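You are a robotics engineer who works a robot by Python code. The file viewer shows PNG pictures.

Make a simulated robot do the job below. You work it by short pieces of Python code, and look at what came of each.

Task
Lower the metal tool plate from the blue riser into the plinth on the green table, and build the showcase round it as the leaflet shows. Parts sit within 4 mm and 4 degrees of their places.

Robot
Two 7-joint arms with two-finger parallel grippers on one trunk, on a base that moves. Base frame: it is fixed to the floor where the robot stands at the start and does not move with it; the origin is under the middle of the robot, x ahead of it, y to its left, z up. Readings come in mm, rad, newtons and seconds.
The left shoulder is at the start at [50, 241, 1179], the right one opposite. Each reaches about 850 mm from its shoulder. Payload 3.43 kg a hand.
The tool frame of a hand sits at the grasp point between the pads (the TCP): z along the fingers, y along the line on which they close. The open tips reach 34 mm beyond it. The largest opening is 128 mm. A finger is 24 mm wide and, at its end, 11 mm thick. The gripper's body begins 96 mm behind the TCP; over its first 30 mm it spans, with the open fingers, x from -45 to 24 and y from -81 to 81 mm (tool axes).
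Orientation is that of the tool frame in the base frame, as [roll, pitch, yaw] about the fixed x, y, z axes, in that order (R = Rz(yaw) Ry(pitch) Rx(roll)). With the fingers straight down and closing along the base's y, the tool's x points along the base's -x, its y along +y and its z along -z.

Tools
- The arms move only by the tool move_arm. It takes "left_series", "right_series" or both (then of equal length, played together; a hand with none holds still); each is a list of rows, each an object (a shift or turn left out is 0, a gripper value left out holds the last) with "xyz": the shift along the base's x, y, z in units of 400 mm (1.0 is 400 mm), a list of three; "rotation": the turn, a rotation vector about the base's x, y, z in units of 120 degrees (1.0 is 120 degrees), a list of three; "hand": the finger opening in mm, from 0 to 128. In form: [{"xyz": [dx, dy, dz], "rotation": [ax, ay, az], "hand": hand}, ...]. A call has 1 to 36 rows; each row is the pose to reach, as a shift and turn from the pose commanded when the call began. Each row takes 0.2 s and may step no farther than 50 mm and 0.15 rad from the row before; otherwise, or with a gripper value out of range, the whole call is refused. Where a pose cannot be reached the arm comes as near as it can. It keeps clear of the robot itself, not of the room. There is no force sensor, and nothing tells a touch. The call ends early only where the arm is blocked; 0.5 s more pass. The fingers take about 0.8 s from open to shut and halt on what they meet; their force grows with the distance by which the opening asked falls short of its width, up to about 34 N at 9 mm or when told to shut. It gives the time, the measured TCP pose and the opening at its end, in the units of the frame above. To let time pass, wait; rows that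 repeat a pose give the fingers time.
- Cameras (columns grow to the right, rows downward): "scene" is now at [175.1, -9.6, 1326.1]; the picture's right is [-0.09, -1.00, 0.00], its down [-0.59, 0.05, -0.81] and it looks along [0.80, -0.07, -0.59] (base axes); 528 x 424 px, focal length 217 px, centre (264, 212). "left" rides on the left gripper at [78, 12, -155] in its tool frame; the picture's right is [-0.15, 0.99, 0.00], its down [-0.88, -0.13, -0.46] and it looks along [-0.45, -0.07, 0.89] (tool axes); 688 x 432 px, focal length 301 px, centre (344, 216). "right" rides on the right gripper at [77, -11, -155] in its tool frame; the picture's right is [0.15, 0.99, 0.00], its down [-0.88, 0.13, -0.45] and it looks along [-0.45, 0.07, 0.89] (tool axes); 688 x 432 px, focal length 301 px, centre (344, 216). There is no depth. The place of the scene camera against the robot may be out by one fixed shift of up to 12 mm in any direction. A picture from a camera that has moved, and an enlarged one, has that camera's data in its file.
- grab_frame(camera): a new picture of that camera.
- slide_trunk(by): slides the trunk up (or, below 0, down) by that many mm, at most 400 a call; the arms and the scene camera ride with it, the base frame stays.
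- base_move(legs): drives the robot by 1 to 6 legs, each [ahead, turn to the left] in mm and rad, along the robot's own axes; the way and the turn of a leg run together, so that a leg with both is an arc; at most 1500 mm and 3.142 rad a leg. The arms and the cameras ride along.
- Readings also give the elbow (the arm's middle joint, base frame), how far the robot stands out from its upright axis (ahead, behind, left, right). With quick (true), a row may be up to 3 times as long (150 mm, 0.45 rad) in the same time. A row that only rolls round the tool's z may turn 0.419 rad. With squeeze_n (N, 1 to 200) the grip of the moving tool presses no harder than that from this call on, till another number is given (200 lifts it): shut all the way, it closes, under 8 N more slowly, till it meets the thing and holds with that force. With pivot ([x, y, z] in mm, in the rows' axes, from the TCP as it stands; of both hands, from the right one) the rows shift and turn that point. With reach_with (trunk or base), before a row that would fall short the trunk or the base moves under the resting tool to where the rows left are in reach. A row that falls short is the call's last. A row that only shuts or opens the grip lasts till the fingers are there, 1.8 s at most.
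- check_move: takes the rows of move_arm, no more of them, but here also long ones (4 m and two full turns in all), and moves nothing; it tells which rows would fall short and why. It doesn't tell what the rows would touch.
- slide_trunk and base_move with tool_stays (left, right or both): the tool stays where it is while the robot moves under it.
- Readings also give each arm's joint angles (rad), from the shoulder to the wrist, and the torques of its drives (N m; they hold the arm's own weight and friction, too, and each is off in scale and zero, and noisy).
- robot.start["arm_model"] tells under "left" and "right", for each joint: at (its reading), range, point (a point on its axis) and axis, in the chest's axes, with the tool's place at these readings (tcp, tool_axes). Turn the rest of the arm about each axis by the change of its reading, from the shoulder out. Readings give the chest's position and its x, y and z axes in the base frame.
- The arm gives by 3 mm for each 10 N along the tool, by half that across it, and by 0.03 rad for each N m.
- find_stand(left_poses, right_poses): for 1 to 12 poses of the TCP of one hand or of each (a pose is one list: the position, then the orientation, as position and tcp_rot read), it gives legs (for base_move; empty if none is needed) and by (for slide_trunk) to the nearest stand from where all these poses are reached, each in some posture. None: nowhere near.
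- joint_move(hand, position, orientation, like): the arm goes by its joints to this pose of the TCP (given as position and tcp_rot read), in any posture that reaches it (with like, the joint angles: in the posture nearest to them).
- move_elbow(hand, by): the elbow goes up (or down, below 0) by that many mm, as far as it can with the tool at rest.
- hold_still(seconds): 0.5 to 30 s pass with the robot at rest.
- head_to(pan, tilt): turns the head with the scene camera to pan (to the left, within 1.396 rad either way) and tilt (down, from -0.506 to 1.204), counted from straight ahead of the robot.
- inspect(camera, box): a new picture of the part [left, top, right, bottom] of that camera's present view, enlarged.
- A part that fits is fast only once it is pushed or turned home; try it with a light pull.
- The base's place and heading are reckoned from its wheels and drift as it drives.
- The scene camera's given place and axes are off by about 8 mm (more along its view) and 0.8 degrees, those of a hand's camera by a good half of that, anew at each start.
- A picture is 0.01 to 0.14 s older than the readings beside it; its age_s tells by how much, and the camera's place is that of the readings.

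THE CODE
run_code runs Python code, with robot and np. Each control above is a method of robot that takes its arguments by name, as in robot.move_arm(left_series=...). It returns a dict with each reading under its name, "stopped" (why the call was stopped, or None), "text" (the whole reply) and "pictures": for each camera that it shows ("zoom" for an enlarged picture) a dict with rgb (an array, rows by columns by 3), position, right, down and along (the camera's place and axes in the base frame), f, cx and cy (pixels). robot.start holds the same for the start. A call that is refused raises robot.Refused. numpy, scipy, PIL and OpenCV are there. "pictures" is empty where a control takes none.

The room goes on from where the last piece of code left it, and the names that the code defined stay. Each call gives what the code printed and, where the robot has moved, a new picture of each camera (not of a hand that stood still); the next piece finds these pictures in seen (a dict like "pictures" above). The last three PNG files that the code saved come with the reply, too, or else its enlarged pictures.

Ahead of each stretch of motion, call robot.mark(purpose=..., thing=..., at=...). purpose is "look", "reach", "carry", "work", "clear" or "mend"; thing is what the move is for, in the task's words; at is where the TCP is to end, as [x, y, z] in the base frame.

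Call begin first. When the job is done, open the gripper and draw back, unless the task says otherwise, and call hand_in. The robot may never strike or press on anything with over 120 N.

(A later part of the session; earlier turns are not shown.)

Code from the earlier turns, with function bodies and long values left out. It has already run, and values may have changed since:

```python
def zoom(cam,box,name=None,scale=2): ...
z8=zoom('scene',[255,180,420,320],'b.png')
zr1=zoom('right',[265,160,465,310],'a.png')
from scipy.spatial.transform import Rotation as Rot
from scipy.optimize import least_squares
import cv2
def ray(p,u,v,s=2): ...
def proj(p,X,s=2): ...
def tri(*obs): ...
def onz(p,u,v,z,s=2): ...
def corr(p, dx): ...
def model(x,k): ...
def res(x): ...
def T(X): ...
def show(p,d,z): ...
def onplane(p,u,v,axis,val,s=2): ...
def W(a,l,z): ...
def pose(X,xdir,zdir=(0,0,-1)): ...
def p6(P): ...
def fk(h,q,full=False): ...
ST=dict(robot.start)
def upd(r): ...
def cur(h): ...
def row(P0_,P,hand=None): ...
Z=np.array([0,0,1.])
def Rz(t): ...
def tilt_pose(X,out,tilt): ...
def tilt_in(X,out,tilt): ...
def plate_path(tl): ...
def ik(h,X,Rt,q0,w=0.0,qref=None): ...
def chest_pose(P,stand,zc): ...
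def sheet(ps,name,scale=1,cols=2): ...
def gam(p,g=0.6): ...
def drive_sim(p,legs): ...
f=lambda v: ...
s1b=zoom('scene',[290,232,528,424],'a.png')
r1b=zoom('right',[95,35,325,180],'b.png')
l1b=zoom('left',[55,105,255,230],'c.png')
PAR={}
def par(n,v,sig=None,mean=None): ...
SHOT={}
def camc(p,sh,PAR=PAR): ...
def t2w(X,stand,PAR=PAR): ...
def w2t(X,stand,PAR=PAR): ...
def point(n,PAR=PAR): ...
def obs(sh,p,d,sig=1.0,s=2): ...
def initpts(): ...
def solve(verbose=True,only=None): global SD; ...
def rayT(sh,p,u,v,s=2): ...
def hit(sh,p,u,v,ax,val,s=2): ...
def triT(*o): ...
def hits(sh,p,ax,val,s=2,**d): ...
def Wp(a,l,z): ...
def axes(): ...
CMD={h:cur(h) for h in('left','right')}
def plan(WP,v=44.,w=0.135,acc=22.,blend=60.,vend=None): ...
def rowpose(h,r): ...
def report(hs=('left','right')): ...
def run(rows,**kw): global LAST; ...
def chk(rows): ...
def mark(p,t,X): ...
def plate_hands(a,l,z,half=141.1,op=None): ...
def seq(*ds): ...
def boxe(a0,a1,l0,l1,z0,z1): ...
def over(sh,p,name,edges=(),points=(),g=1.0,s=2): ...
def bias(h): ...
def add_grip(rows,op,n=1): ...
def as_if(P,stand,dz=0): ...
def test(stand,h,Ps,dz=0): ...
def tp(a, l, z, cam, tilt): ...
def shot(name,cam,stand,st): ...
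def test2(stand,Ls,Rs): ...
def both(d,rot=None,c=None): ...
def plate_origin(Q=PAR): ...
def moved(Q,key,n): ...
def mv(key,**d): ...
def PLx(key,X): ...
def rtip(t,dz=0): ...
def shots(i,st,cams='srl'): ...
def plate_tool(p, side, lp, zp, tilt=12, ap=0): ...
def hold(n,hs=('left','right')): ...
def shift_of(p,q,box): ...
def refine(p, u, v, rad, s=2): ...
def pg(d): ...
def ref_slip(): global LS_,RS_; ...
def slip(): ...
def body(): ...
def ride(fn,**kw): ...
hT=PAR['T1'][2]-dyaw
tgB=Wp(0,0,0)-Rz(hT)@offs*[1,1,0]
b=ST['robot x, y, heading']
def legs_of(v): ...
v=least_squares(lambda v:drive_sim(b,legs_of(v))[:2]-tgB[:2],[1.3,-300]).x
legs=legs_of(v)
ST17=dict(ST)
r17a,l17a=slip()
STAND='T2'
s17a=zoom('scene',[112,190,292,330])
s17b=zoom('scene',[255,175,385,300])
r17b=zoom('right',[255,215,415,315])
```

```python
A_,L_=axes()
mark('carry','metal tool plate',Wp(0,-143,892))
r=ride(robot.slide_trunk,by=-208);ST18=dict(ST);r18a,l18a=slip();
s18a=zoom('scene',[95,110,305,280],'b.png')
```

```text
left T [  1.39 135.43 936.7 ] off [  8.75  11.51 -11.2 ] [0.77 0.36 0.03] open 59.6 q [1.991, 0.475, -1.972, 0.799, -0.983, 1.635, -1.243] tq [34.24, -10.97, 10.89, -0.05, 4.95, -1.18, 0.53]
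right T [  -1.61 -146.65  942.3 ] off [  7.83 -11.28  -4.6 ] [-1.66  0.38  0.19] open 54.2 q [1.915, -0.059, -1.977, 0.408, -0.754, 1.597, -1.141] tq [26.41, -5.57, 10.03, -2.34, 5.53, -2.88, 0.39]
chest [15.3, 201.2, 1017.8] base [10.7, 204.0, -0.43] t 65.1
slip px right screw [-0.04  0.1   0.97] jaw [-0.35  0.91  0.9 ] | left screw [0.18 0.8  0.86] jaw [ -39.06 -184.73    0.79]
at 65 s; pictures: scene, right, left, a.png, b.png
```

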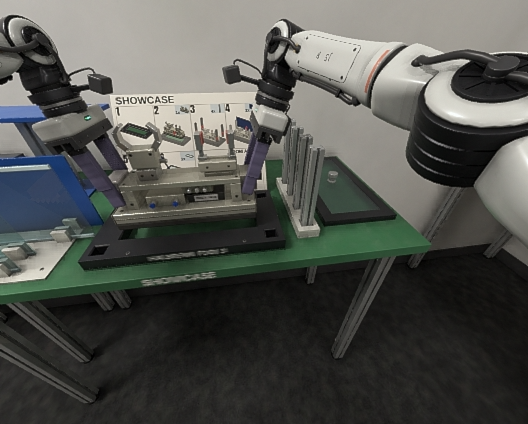

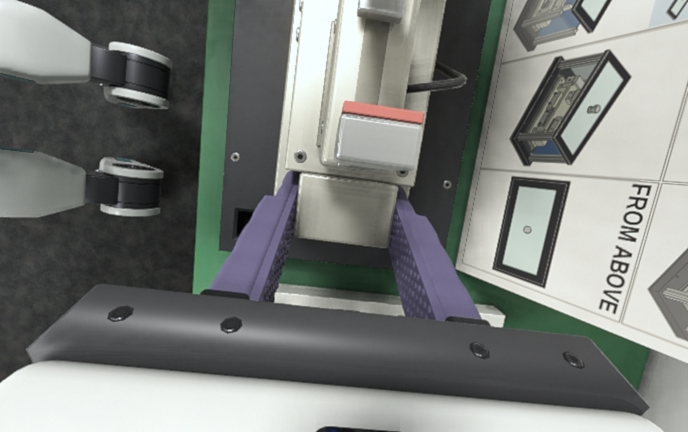

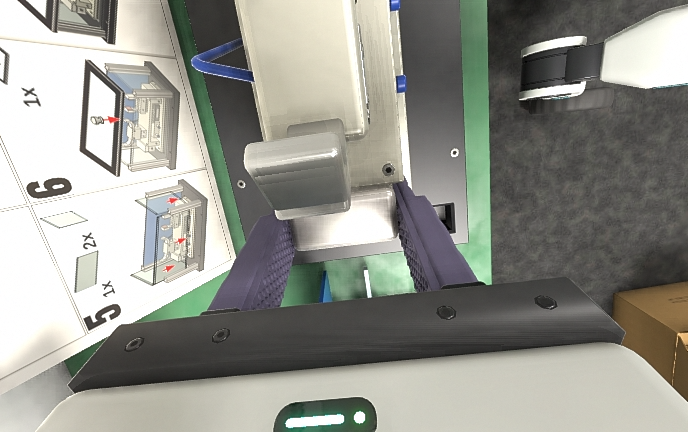

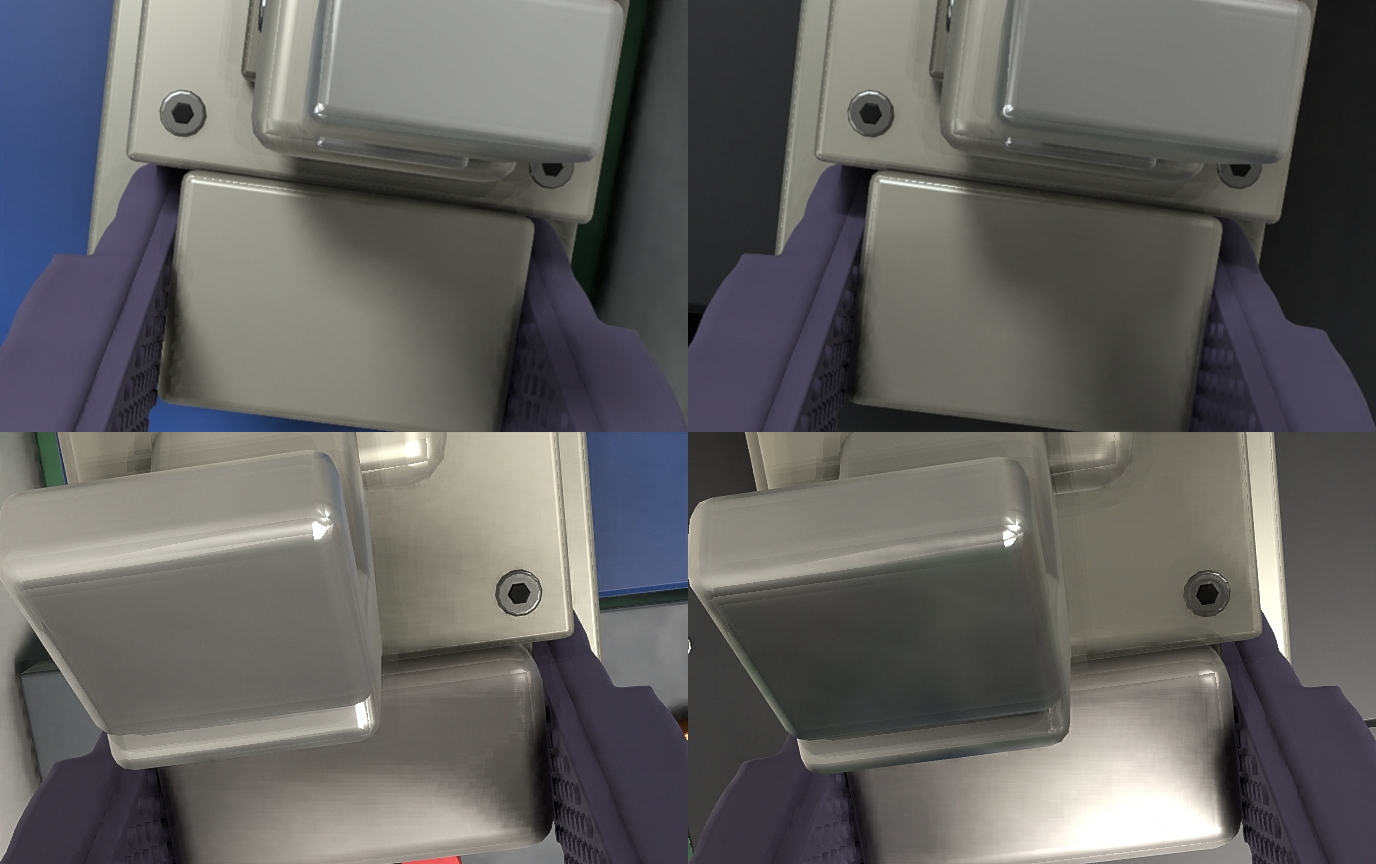

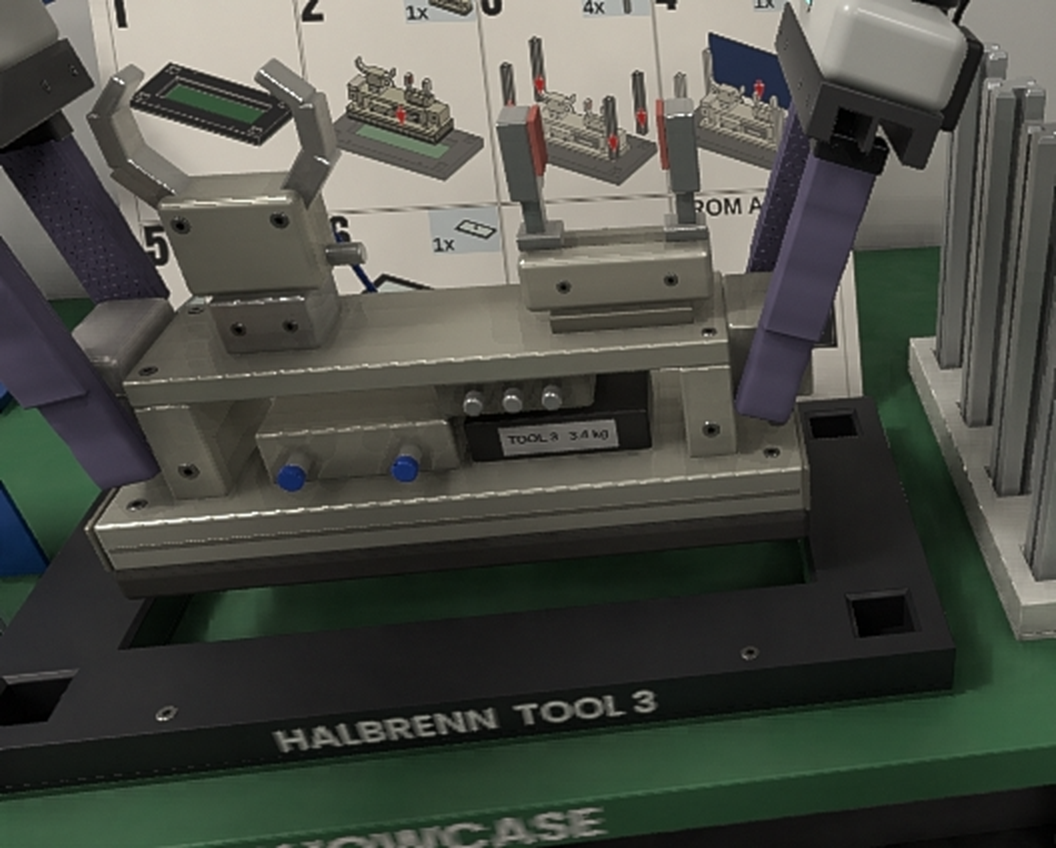

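```python
NORM={'pp':(-1,0,0),'pb':(-1,0,0)}
def meas(sh,names,search=7.,sig=1.0,add=True):
    """finds screws near their predicted places in 6x enlargements; returns tiles"""
    cam,stn,st=SHOT[sh];full=robot.grab_frame(camera=cam)['pictures'][cam];H,W_=full['rgb'].shape[:2];tiles=[]
    for n in names:
        X=point(n);nm=n if isinstance(n,str) else n[2]
        uv=proj(camc(full,sh),t2w(X,stn),1)
        if not(4<uv[0]<W_-4 and 4<uv[1]<H-4):print(sh,nm,'out of view');continue
        w,h=W_/6,H/6;x0=int(np.clip(uv[0]-w/2,0,W_-w-1));y0=int(np.clip(uv[1]-h/2,0,H-h-1))
        p=zoom(cam,[x0,y0,int(x0+w+1),int(y0+h+1)]);q=camc(p,sh);c=proj(q,t2w(X,stn),1)
        e1,e2=(np.array([0,1.,0]),Z) if nm[:2] in NORM else (np.array([1.,0,0]),np.array([0,1.,0]))
        M=np.stack([proj(q,t2w(X+e,stn),1)-c for e in(e1,e2)],1);sc=np.linalg.svd(M)[1][0]
        k=int(3.2*sc)+2;yy,xx=np.mgrid[-k:k+1,-k:k+1];rr=np.linalg.norm(np.stack([xx,yy],-1)@np.linalg.inv(M).T,axis=-1)
        inner=np.clip((1.5-rr)*sc+.5,0,1);ring=np.clip((rr-1.9)*sc+.5,0,1)*np.clip((3.1-rr)*sc+.5,0,1)
        g=np.log(cv2.cvtColor(p['rgb'],cv2.COLOR_RGB2GRAY).astype(np.float32)+12)
        ang=np.arctan2(yy,xx);I=cv2.filter2D(g,-1,(inner/inner.sum()).astype(np.float32))
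        secs=[cv2.filter2D(g,-1,((ring*(np.cos(ang-a)>.5))/(ring*(np.cos(ang-a)>.5)).sum()).astype(np.float32)) for a in np.arange(6)*np.pi/3]
        m=np.min(secs,0)-I
        Y,Xx=np.mgrid[:g.shape[0],:g.shape[1]]+.5;m[(Xx-c[0])**2+(Y-c[1])**2>(search*sc)**2]=-9
        y,x=np.unravel_index(m.argmax(),m.shape);u,v=x+.5,y+.5;score=m.max()
        lo=I[y,x];hi=np.min([s_[y,x] for s_ in secs]);Mi=np.linalg.inv(M)
        for _ in range(4):
            r2=np.linalg.norm(np.stack([Xx-u,Y-v],-1)@Mi.T,axis=-1);w_=np.clip((hi-g)/(hi-lo+1e-6)*1.6-.3,0,1)*np.clip((2.5-r2)*sc,0,1)
            u,v=(w_*Xx).sum()/(w_.sum()+1e-9),(w_*Y).sum()/(w_.sum()+1e-9)
        ok=score>0.2
        print(sh,nm,'shift mm',Mi@(np.array([u,v])-c),'score %.2f'%score,'' if ok else 'REJECTED')
        if ok and add: obs(sh,p,{n:(u,v)},sig*max(0.7,0.12*sc),1)
        kk=int(max(30,sc*8));t=cv2.warpAffine(gam(p,.7),np.array([[80/kk,0,80-(u-.5)*80/kk],[0,80/kk,80-(v-.5)*80/kk]]),(160,160),flags=cv2.INTER_CUBIC)
        cv2.drawMarker(t,(80,80),(255,0,0) if ok else (0,0,255),cv2.MARKER_CROSS,8,1);cv2.putText(t,sh+' '+nm,(2,12),0,.4,(255,255,0));tiles.append(t)
    return tiles
def mvn(key,*ns): return [(moved,key,n) for n in ns]
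shots(18,ST18);par('PL18',PAR['PL17']+[-2,0,-207,0,0,0],[100,100,100,1,1,1])
T_=meas('r18',['sFR','sBR']+mvn('PL18','pdFR'))+meas('l18',['sFL','sBL']+mvn('PL18','pdFL'))+meas('s18',['sFL','sFR']+mvn('PL18','ppL','ppR','psFL','psFR','pdFL','pdFR'),4,1.5)
sheet(T_,'a.png',cols=7)
solve(False);print(PAR['PL18'],Rot.from_rotvec(PAR['PL18'][3:]).as_euler('ZXY',degrees=True),SD['PL18'],PAR['T2'])
for c in [(-50,-150,0),(50,-150,0),(-50,150,0),(50,150,0)]: print(c,PLx('PL18',c))
zt=PAR['plinth'][2]-0.5
print('opening');hits('r1',r1b,'z',zt-3,iFR=(270,243),iBR=(322,558),iBL=(1132,662),iFL=(1142,365));hits('r1',r1b,'z',zt,iFR=(258,235),iFL=(1150,359),iBL=(1137,671),iBR=(316,564))
print('table z',hit('l1',l1b,1186,76,'l',209.5),hit('r1',r1b,312,250,'l',-152),hit('s17',s17a,68,788,'l',209.5),hit('s17',s17a,283,473,'l',152))
```

```text
r18 sFR shift mm [1.15 0.06] score 0.95 
r18 sBR shift mm [1.16 0.22] score 1.12 
r18 pdFR shift mm [ 1.77 -0.27] score 0.85 
l18 sFL shift mm [ 0.29 -0.15] score 1.08 
l18 sBL shift mm [ 0.62 -0.22] score 1.04 
l18 pdFL shift mm [ 1.16 -0.48] score 0.95 
s18 sFL shift mm [ 0.77 -0.47] score 0.93 
s18 sFR shift mm [ 0.9  -0.91] score 0.94 
s18 ppL shift mm [-1.27  1.03] score 1.04 
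s18 ppR shift mm [-1.21  0.54] score 1.00 
s18 psFL shift mm [2.68 0.28] score 0.79 
s18 psFR shift mm [ 1.91 -1.03] score 0.76 
s18 pdFL shift mm [3.88 0.27] score 0.66 
s18 pdFR shift mm [ 2.6  -1.25] score 0.72 
[ -1.04  -3.62 850.04  -0.01   0.01  -0.01] [-0.62 -0.51  0.65] [1.14 0.26 0.79 0.   0.01 0.  ] [621.81  60.56  -0.38]
(-50, -150, 0) [ -52.66 -153.06  851.93]
(50, -150, 0) [  47.33 -154.15  850.8 ]
(-50, 150, 0) [-49.4  146.92 849.28]
(50, 150, 0) [ 50.59 145.82 848.15]
opening
   iFR [ -54.37 -152.33  826.51]
   iBR [  54.58 -152.02  826.51]
   iBL [ 54.48 152.93 826.51]
   iFL [-54.22 152.07 826.51]
   iFR [ -56.79 -154.22  829.51]
   iFL [-56.98 155.3  829.51]
   iBL [ 56.92 155.47 829.51]
   iBR [  56.32 -152.82  829.51]
table z [-109.42  209.5   800.27] [ -51.07 -152.    802.53] [-109.65  209.5   800.67] [ 52.03 152.   807.95]
at 65 s; pictures: a.png
```

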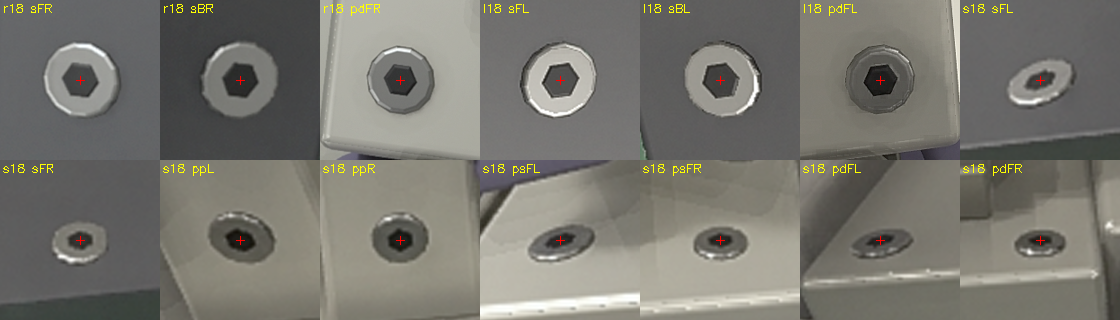

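```python
A_,L_=axes()
def fix_both(key,ztarget,roll=True):
    p=PAR[key];e=Rot.from_rotvec(p[3:]).as_euler('ZXY');c=t2w(p[:3],STAND)
    out=both(Wp(0,0,ztarget)-c,Rz(-e[0]),c)
    if roll:
        out={h:(out[h][0]-Z*np.tan(e[1])*140*s_,out[h][1]) for h,s_ in(('left',1),('right',-1))}
    return out
rows=plan(seq(fix_both('PL18',834)),v=3.5,acc=2)
mark('carry','metal tool plate',Wp(0,-143,892))
r=run(rows);ST19=dict(ST);shots(19,ST19);par('PL19',[0,0,834,0,0,0],[100,100,100,1,1,1])
T_=meas('r19',['sFR','sBR']+mvn('PL19','pdFR'))+meas('l19',['sFL','sBL']+mvn('PL19','pdFL'))+meas('s19',['sFL','sFR']+mvn('PL19','ppL','ppR','psFL','psFR','pdFL','pdFR'),6,1.5)
solve(False);print(PAR['PL19'],Rot.from_rotvec(PAR['PL19'][3:]).as_euler('ZXY',degrees=True),SD['PL19'])
for c in [(-50,-150,0),(50,-150,0),(-50,150,0),(50,150,0)]: print(c,PLx('PL19',c))
slip();sheet(T_,'b.png',cols=7);s19a=zoom('scene',[90,170,290,290]);over('s19',s19a,'c.png',g=.7);
```

```text
left T [  1.39 137.56 921.1 ] off [  9.49   9.96 -12.  ] [1.17 0.43 0.14] open 59.6 q [1.977, 0.501, -1.977, 0.848, -0.997, 1.597, -1.22] tq [35.98, -11.22, 11.62, -0.14, 5.13, -1.17, 0.46]
right T [   0.67 -142.47  926.5 ] off [  8.15 -10.78  -3.12] [-1.21  0.47  0.18] open 54.2 q [1.887, -0.052, -1.976, 0.431, -0.761, 1.562, -1.152] tq [26.46, -6.69, 10.22, -1.98, 5.56, -2.81, 0.39]
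chest [15.7, 201.1, 1017.8] base [10.7, 204.0, -0.43] t 66.9
r19 sFR shift mm [0.79 1.21] score 0.95 
r19 sBR shift mm [0.1 1.2] score 1.11 
r19 pdFR shift mm [1.43 1.27] score 0.84 
l19 sFL shift mm [ 0.15 -1.13] score 1.07 
l19 sBL shift mm [ 0.09 -1.29] score 1.05 
l19 pdFL shift mm [ 1.09 -1.04] score 0.97 
s19 sFL shift mm [ 0.06 -0.53] score 0.96 
s19 sFR shift mm [ 0.14 -0.62] score 0.97 
s19 ppL shift mm [-0.69 -0.89] score 1.07 
s19 ppR shift mm [-0.56 -0.19] score 1.02 
s19 psFL shift mm [-0.41 -1.08] score 0.87 
s19 psFR shift mm [ 0.94 -0.46] score 0.85 
s19 pdFL shift mm [-0.06 -0.92] score 0.68 
s19 pdFR shift mm [ 0.99 -0.39] score 0.78 
[ -0.14  -0.1  833.1   -0.     0.01   0.  ] [ 0.01 -0.17  0.59] [1.12 0.26 0.77 0.   0.01 0.  ]
(-50, -150, 0) [ -50.11 -150.11  834.07]
(50, -150, 0) [  49.88 -150.1   833.03]
(-50, 150, 0) [-50.16 149.89 833.16]
(50, 150, 0) [ 49.84 149.9  832.13]
slip px right screw [-0.04  0.11  0.97] jaw [-0.34  0.83  0.89] | left screw [0.19 0.82 0.85] jaw [ -39.05 -184.51    0.79]
at 67 s; pictures: scene, right, left, a.png, b.png, c.png
```

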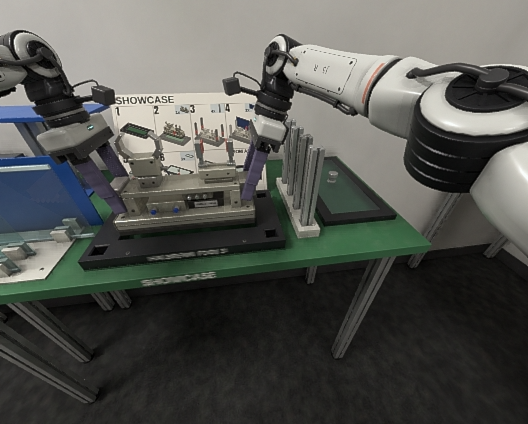

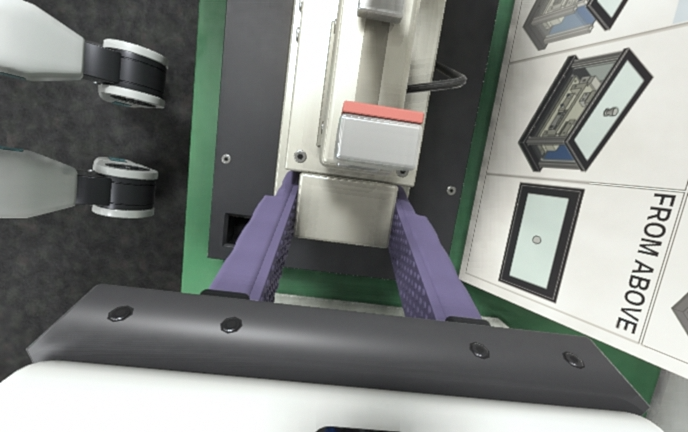

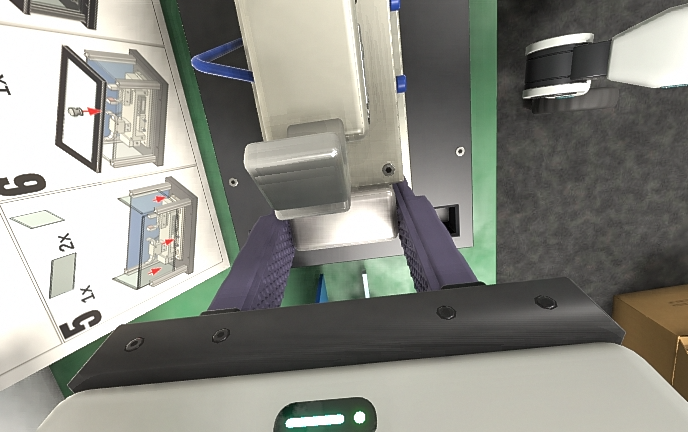

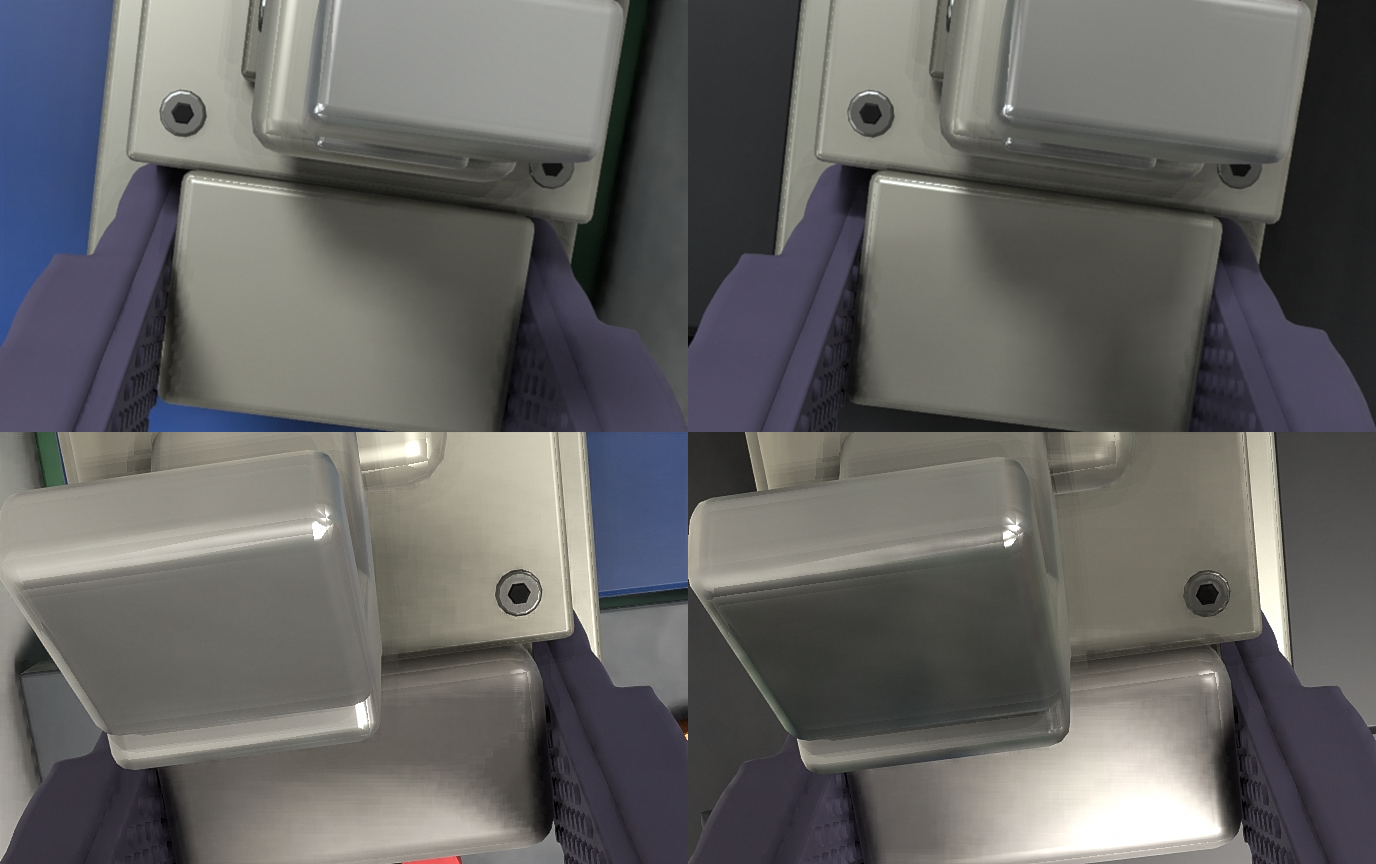

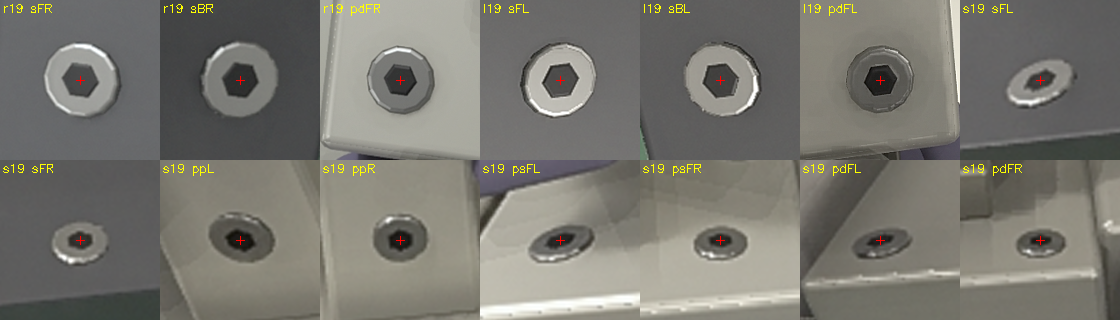

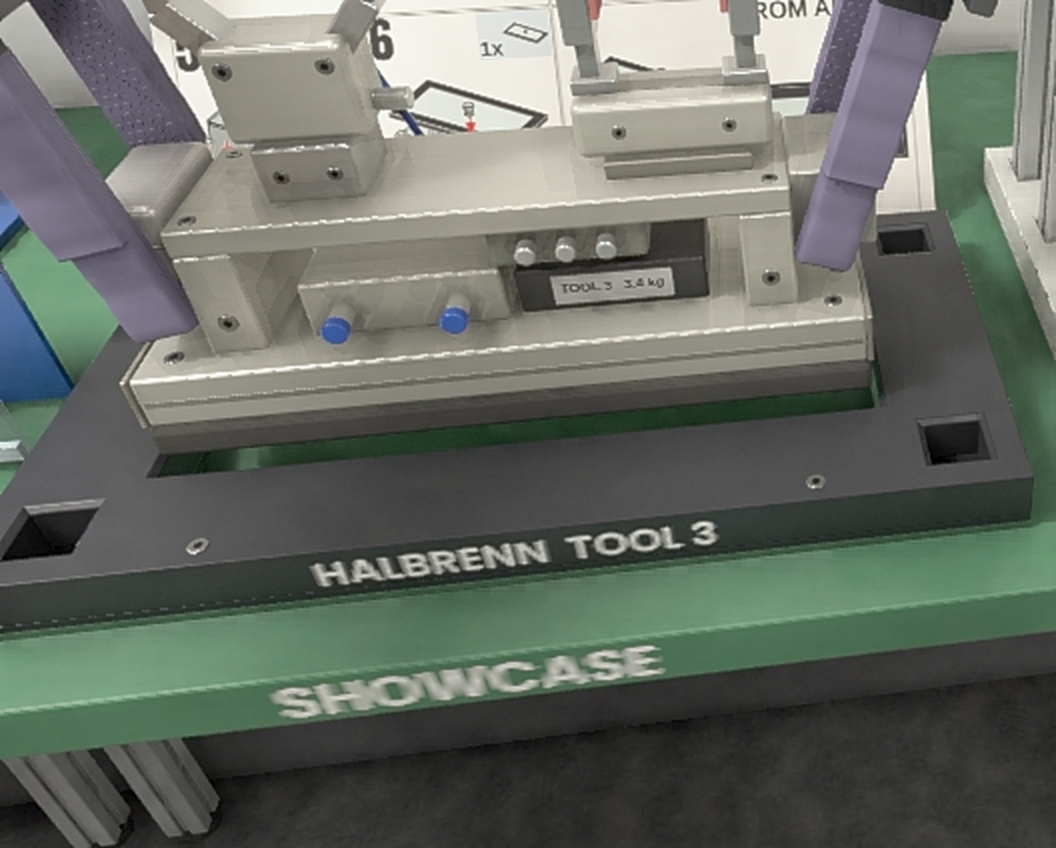

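```python
rows=plan(seq(both(-Z*31),both(-Z*43+A_*3.5)),v=[5,4],acc=2,blend=2)
mark('carry','metal tool plate',Wp(0,-143,892))
r=run(rows);ST20=dict(ST);shots(20,ST20);par('PL20',[0,0,802,0,0,0],[100,100,100,1,1,1])
T_=meas('r20',['sFR','sBR']+mvn('PL20','pdFR'))+meas('l20',['sFL','sBL']+mvn('PL20','pdFL'))+meas('s20',['sFL','sFR']+mvn('PL20','ppL','ppR','psFL','psFR','pdFL','pdFR'),7,1.5)
solve(False);print(PAR['PL20'],Rot.from_rotvec(PAR['PL20'][3:]).as_euler('ZXY',degrees=True),SD['PL20'])
sheet(T_,'b.png',cols=7);s20a=zoom('scene',[90,150,330,300]);over('s20',s20a,'c.png',g=.7);
```

```text
left T [ -0.04 137.92 889.5 ] off [ 4.67 10.29 -0.6 ] [ 1.4  -0.03  0.18] open 59.9 q [1.925, 0.52, -1.979, 0.888, -1.019, 1.532, -1.215] tq [21.84, -10.94, 8.64, 0.69, 4.24, -1.79, 0.34]
right T [   0.08 -143.39  895.4 ] off [  4.17 -11.72   8.78] [-1.26  0.03  0.15] open 53.5 q [1.845, -0.021, -1.979, 0.504, -0.784, 1.484, -1.141] tq [16.71, -7.65, 7.91, -0.18, 3.93, -2.54, 0.23]
chest [12.8, 202.3, 1018.1] base [10.7, 204.0, -0.43] t 69.1
r20 sFR shift mm [-0.9   0.49] score 0.96 
r20 sBR shift mm [-1.02  0.4 ] score 1.09 
r20 pdFR shift mm [0.3  0.34] score 0.86 
l20 sFL shift mm [-0.04  0.4 ] score 1.06 
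l20 sBL shift mm [-0.06  0.15] score 1.04 
l20 pdFL shift mm [1.3 0.3] score 1.01 
s20 sFL shift mm [ 0.12 -0.38] score 0.94 
s20 sFR shift mm [ 0.13 -0.5 ] score 1.01 
s20 ppL shift mm [-1.02  0.99] score 1.05 
s20 ppR shift mm [-0.6   1.22] score 1.01 
s20 psFL shift mm [2.17 0.  ] score 0.82 
s20 psFR shift mm [ 2.75 -0.58] score 0.86 
s20 pdFL shift mm [2.6 0.2] score 0.70 
s20 pdFR shift mm [ 2.9  -0.52] score 0.77 
[  0.73  -0.24 802.54  -0.     0.01  -0.  ] [-0.04 -0.08  0.33] [1.11 0.26 0.77 0.   0.01 0.  ]
at 69 s; pictures: scene, right, left, b.png, c.png
```

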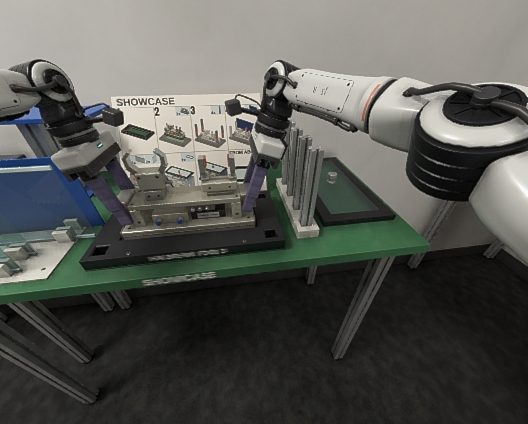

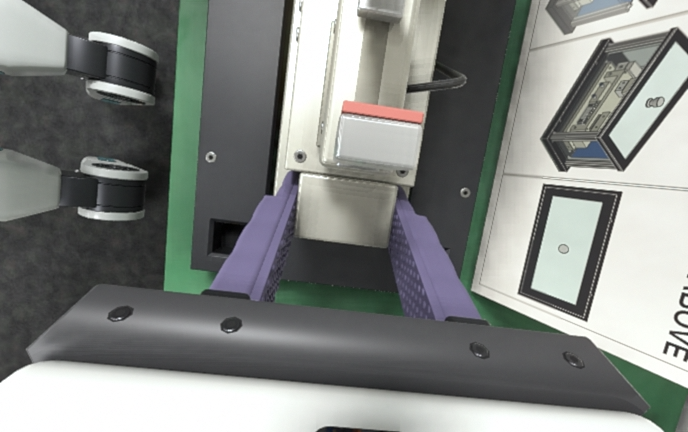

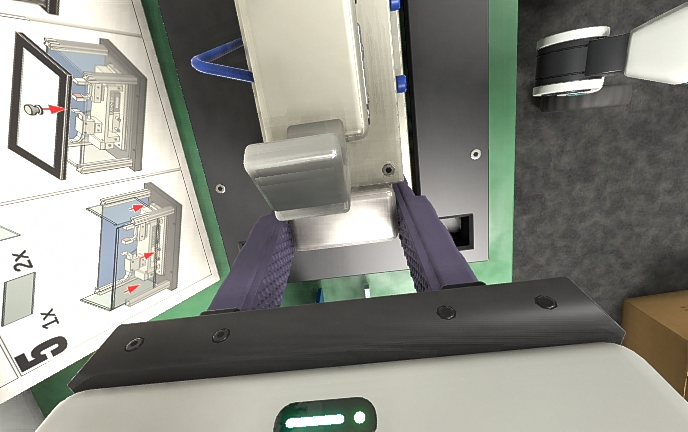

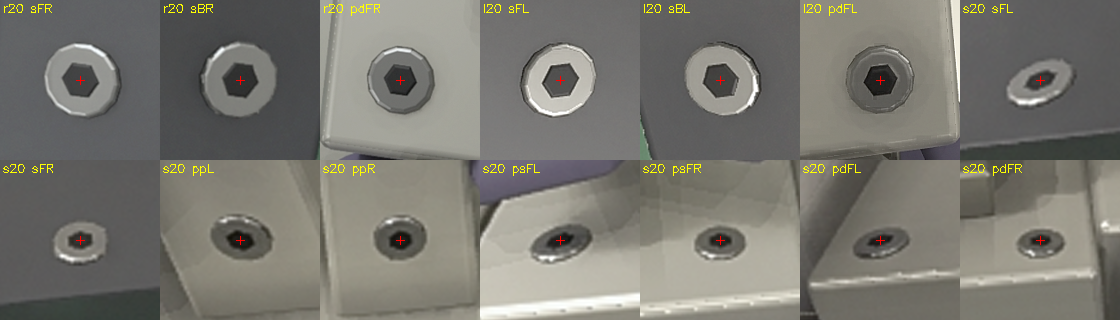

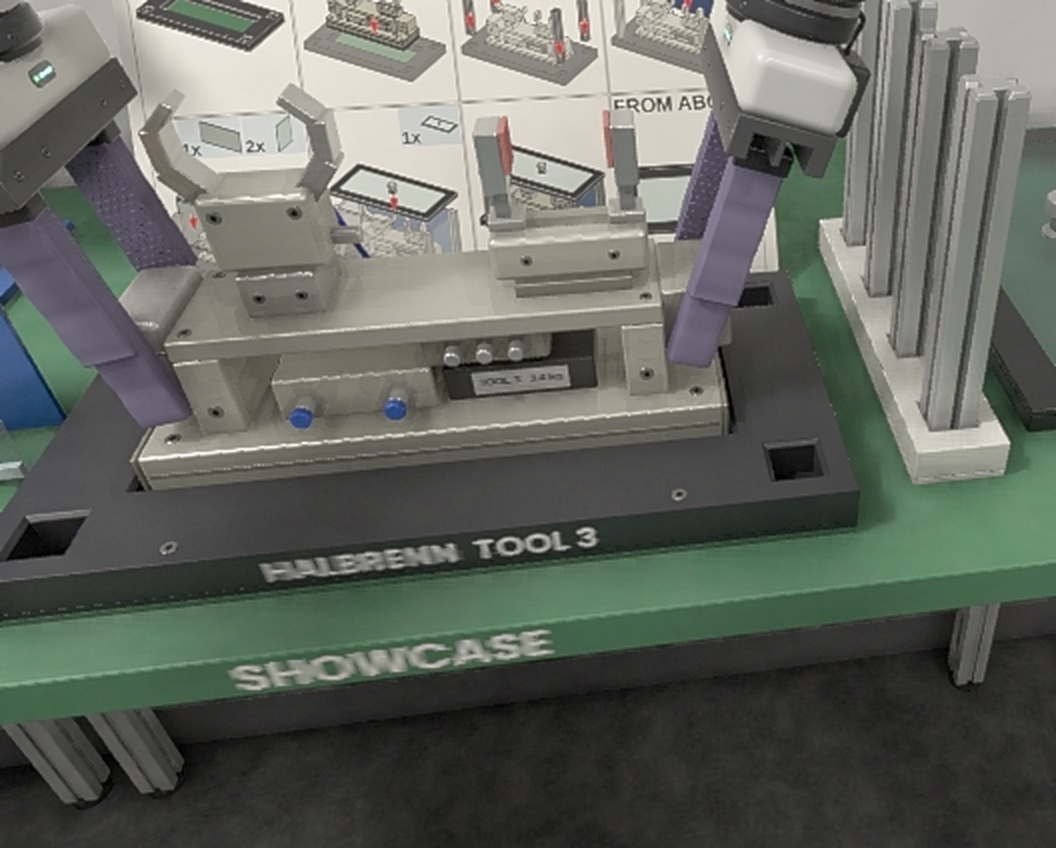

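```python
rel={'left':(CMD['left'][0]+L_*11+Z*0,CMD['left'][1],0),'right':(CMD['right'][0]-L_*12+Z*6,CMD['right'][1],0)}
rows=plan(seq(rel),v=6,acc=6);add_grip(rows,{'left':88,'right':82},1)
for h,s_ in(('left',1),('right',-1)):
    b_=rows[h+'_series'][-1]
    for f_ in(.3,.75,1): rows[h+'_series'].append(dict(b_,xyz=[float(x) for x in np.array(b_['xyz'])+f_*(Z*24+L_*s_*8)/400]))
if chk(rows):
    mark('clear','metal tool plate',Wp(0,-152,1130))
    r=run(rows)
    r=ride(robot.slide_trunk,by=208)
parkR=[tp(0,-420,1160,45,12)];parkL=[tp(43,407,1100,-90,12)]
for stand in [(-401,-77,np.radians(13)),(-405,-68,np.radians(18)),(-420,-72,np.radians(16))]:
    print(stand)
    for tl in (12,22):
        print(' post BL',tl,test2(stand,parkL,[tp(0,-140,1160,90,12),tp(160,-274,1000,90,tl),tp(160,-274,1050,90,tl),tp(95,190,1040,90,tl),tp(82,190,1000,90,tl)]))
        print(' post FL',tl,test2(stand,parkL,[tp(0,-140,1160,90,12),tp(-49,-274,1000,90,tl),tp(-49,-274,1050,90,tl),tp(-95,190,1040,90,tl),tp(-82,190,1000,90,tl)]))
    print(' back',test2(stand,[tp(0,140,1160,-90,12),tp(43,407,975,-90,12),tp(43,407,1200,-90,12),tp(82,0,1200,-90,12),tp(82,0,1000,-90,12)],parkR))
    print(' front',test2(stand,[tp(0,140,1160,-90,12),tp(-3,407,975,-90,12),tp(-3,407,1200,-90,12),tp(-82,0,1200,-90,12),tp(-82,0,1000,-90,12)],parkR))
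    print(' side L',test2(stand,[tp(0,140,1160,-90,12),tp(-49,407,975,-90,12),tp(-49,407,1200,-90,12),tp(0,182,1200,0,12),tp(0,182,1000,0,12)],parkR))
```

```text
7 rows: every row is in reach
left T [  0.63 148.45 913.  ] off [ 5.25  1.87 -1.1 ] [-0.03  0.2   0.07] open 88.0 q [1.95, 0.531, -1.957, 0.843, -1.004, 1.588, -1.25] tq [22.28, -2.13, 3.88, -1.56, 0.18, -0.02, -0.03]
right T [   0.32 -151.08  916.5 ] off [ 4.23  0.65 -0.12] [-0.18 -0.19 -0.05] open 82.0 q [1.876, 0.003, -1.958, 0.508, -0.777, 1.513, -1.147] tq [17.02, 0.45, 3.29, -2.6, 0.33, -0.2, 0.03]
chest [14.0, 202.7, 1017.5] base [10.7, 204.0, -0.43] t 72.0
left T [   0.19  146.87 1121.5 ] off [4.77 0.39 3.2 ] [-0.03  0.31  0.05] open 88.0 q [1.96, 0.524, -1.974, 0.834, -0.986, 1.59, -1.255] tq [22.77, -2.38, 3.98, -1.56, 0.19, -0.01, 0.01]
right T [   1.17 -150.52 1122.8 ] off [5.05 1.3  1.98] [-0.18 -0.19 -0.05] open 82.0 q [1.88, -0.003, -1.967, 0.496, -0.766, 1.52, -1.152] tq [17.96, 0.25, 3.1, -2.71, 0.34, -0.13, -0.01]
chest [14.6, 203.0, 1221.7] base [10.7, 203.9, -0.43] t 75.1
(-401, -77, np.float64(0.22689280275926285))
 post BL 12 right hand would fall short: row 4 (row 4: the arm would meet the robot's body; short by 9.0 mm and 0.0 rad; another posture of the arm reaches the la
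 post FL 12 every row is in reach
 post BL 22 every row is in reach
 post FL 22 every row is in reach
 back every row is in reach
 front every row is in reach
 side L every row is in reach
(-405, -68, np.float64(0.3141592653589793))
 post BL 12 every row is in reach
 post FL 12 every row is in reach
 post BL 22 every row is in reach
 post FL 22 every row is in reach
 back every row is in reach
 front every row is in reach
 side L every row is in reach
(-420, -72, np.float64(0.2792526803190927))
 post BL 12 every row is in reach
 post FL 12 every row is in reach
 post BL 22 every row is in reach
 post FL 22 every row is in reach
 back every row is in reach
 front every row is in reach
 side L every row is in reach
at 75 s; pictures: scene, right, left
```

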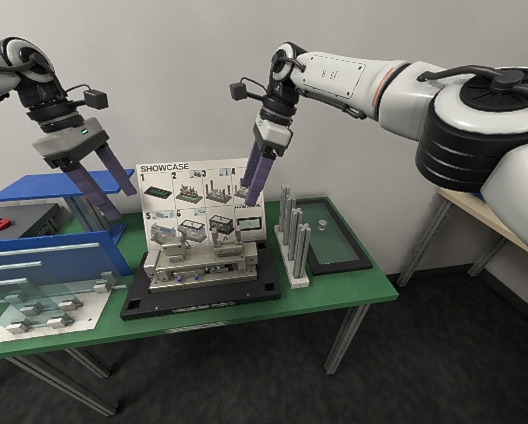

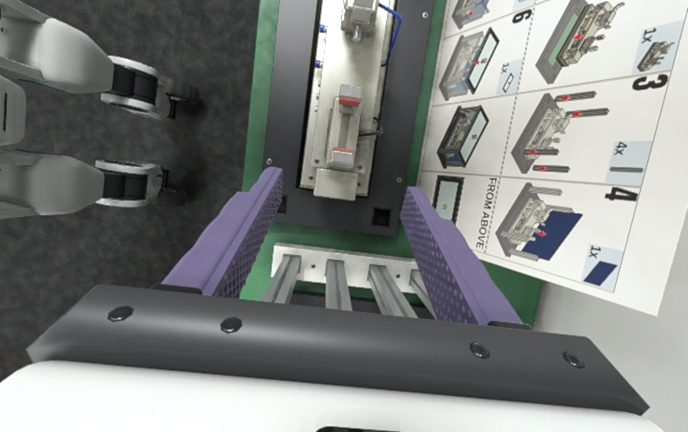

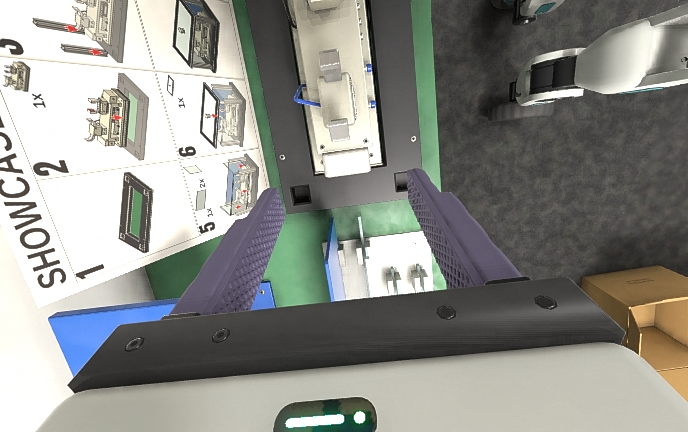

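```python
ST21=dict(ST);shots(21,ST21)
T_=meas('r21',['sFR','sBR','sBL','hF']+mvn('PL20','pdFR','pdBR'),4)+meas('l21',['sFL','sBL']+mvn('PL20','pdFL','pdBL'),4)+meas('s21',['sFL','sFR'],4,1.5)
l21a=zoom('left',[265,35,435,215]);r21a=zoom('right',[255,150,425,260]);s21a=zoom('scene',[135,220,215,290]);s21b=zoom('scene',[0,225,140,340])
mark('reach','posts',Wp(-50,-275,1000))
r=ride(robot.base_move,legs=[[204.,float(np.radians(19))]])
r=upd(robot.head_to(pan=-0.15,tilt=0.92))
for h in CMD: CMD[h]=cur(h)
STAND='T3';par('T3',PAR['T2'],[100,100,1]);ST22=dict(ST);shots(22,ST22)
T_+=meas('s22',['sFL','sFR','kL','kR']+mvn('PL20','psFL','psFR','pdFL','pdFR'),14,1.5,add=False)
sheet(T_,'a.png',cols=7);over('l21',l21a,'b.png');over('s21',s21a,'c.png',g=.8);
```

```text
r21 sFR shift mm [-0.42  0.27] score 0.98 
r21 sBR shift mm [-0.34  0.53] score 1.09 
r21 sBL shift mm [-0.63  0.55] score 1.07 
r21 hF shift mm [-0.41  0.33] score 0.91 
r21 pdFR shift mm [-0.31  0.41] score 0.83 
r21 pdBR shift mm [-0.38  0.67] score 0.95 
l21 sFL shift mm [-0.67  0.06] score 1.02 
l21 sBL shift mm [-0.23 -0.03] score 1.01 
l21 pdFL shift mm [-0.52 -0.01] score 0.92 
l21 pdBL shift mm [-0.26  0.07] score 0.90 
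s21 sFL shift mm [ 0.05 -0.2 ] score 0.98 
s21 sFR shift mm [ 0.17 -0.35] score 1.04 
left T [  90.24  360.45 1122.6 ] off [2.32 0.28 4.3 ] [0.05 0.11 0.09] open 88.0 q [1.962, 0.524, -1.974, 0.838, -0.99, 1.588, -1.253] tq [22.65, -1.33, 3.65, -0.99, 0.14, -0.05, 0.06]
right T [ 189.21   78.93 1124.4 ] off [2.55 0.25 3.58] [-0.16 -0.26  0.01] open 82.0 q [1.88, -0.003, -1.965, 0.494, -0.766, 1.522, -1.152] tq [17.65, 0.47, 3.03, -2.13, 0.33, -0.32, 0.03]
chest [212.8, 148.3, 1221.2] base [211.4, 149.5, -0.095] t 77.2
s22 sFL shift mm [-0.32 -0.23] score 1.06 
s22 sFR shift mm [-0.04  0.41] score 0.97 
s22 kL shift mm [-0.64 -0.52] score 0.94 
s22 kR shift mm [-0.55 -0.06] score 1.06 
s22 psFL shift mm [-0.11 -0.11] score 0.92 
s22 psFR shift mm [0.27 0.67] score 0.92 
s22 pdFL shift mm [-0.51 -0.16] score 0.82 
s22 pdFR shift mm [-0.25  0.52] score 0.87
at 78 s; pictures: scene, right, left, a.png, b.png, c.png
```

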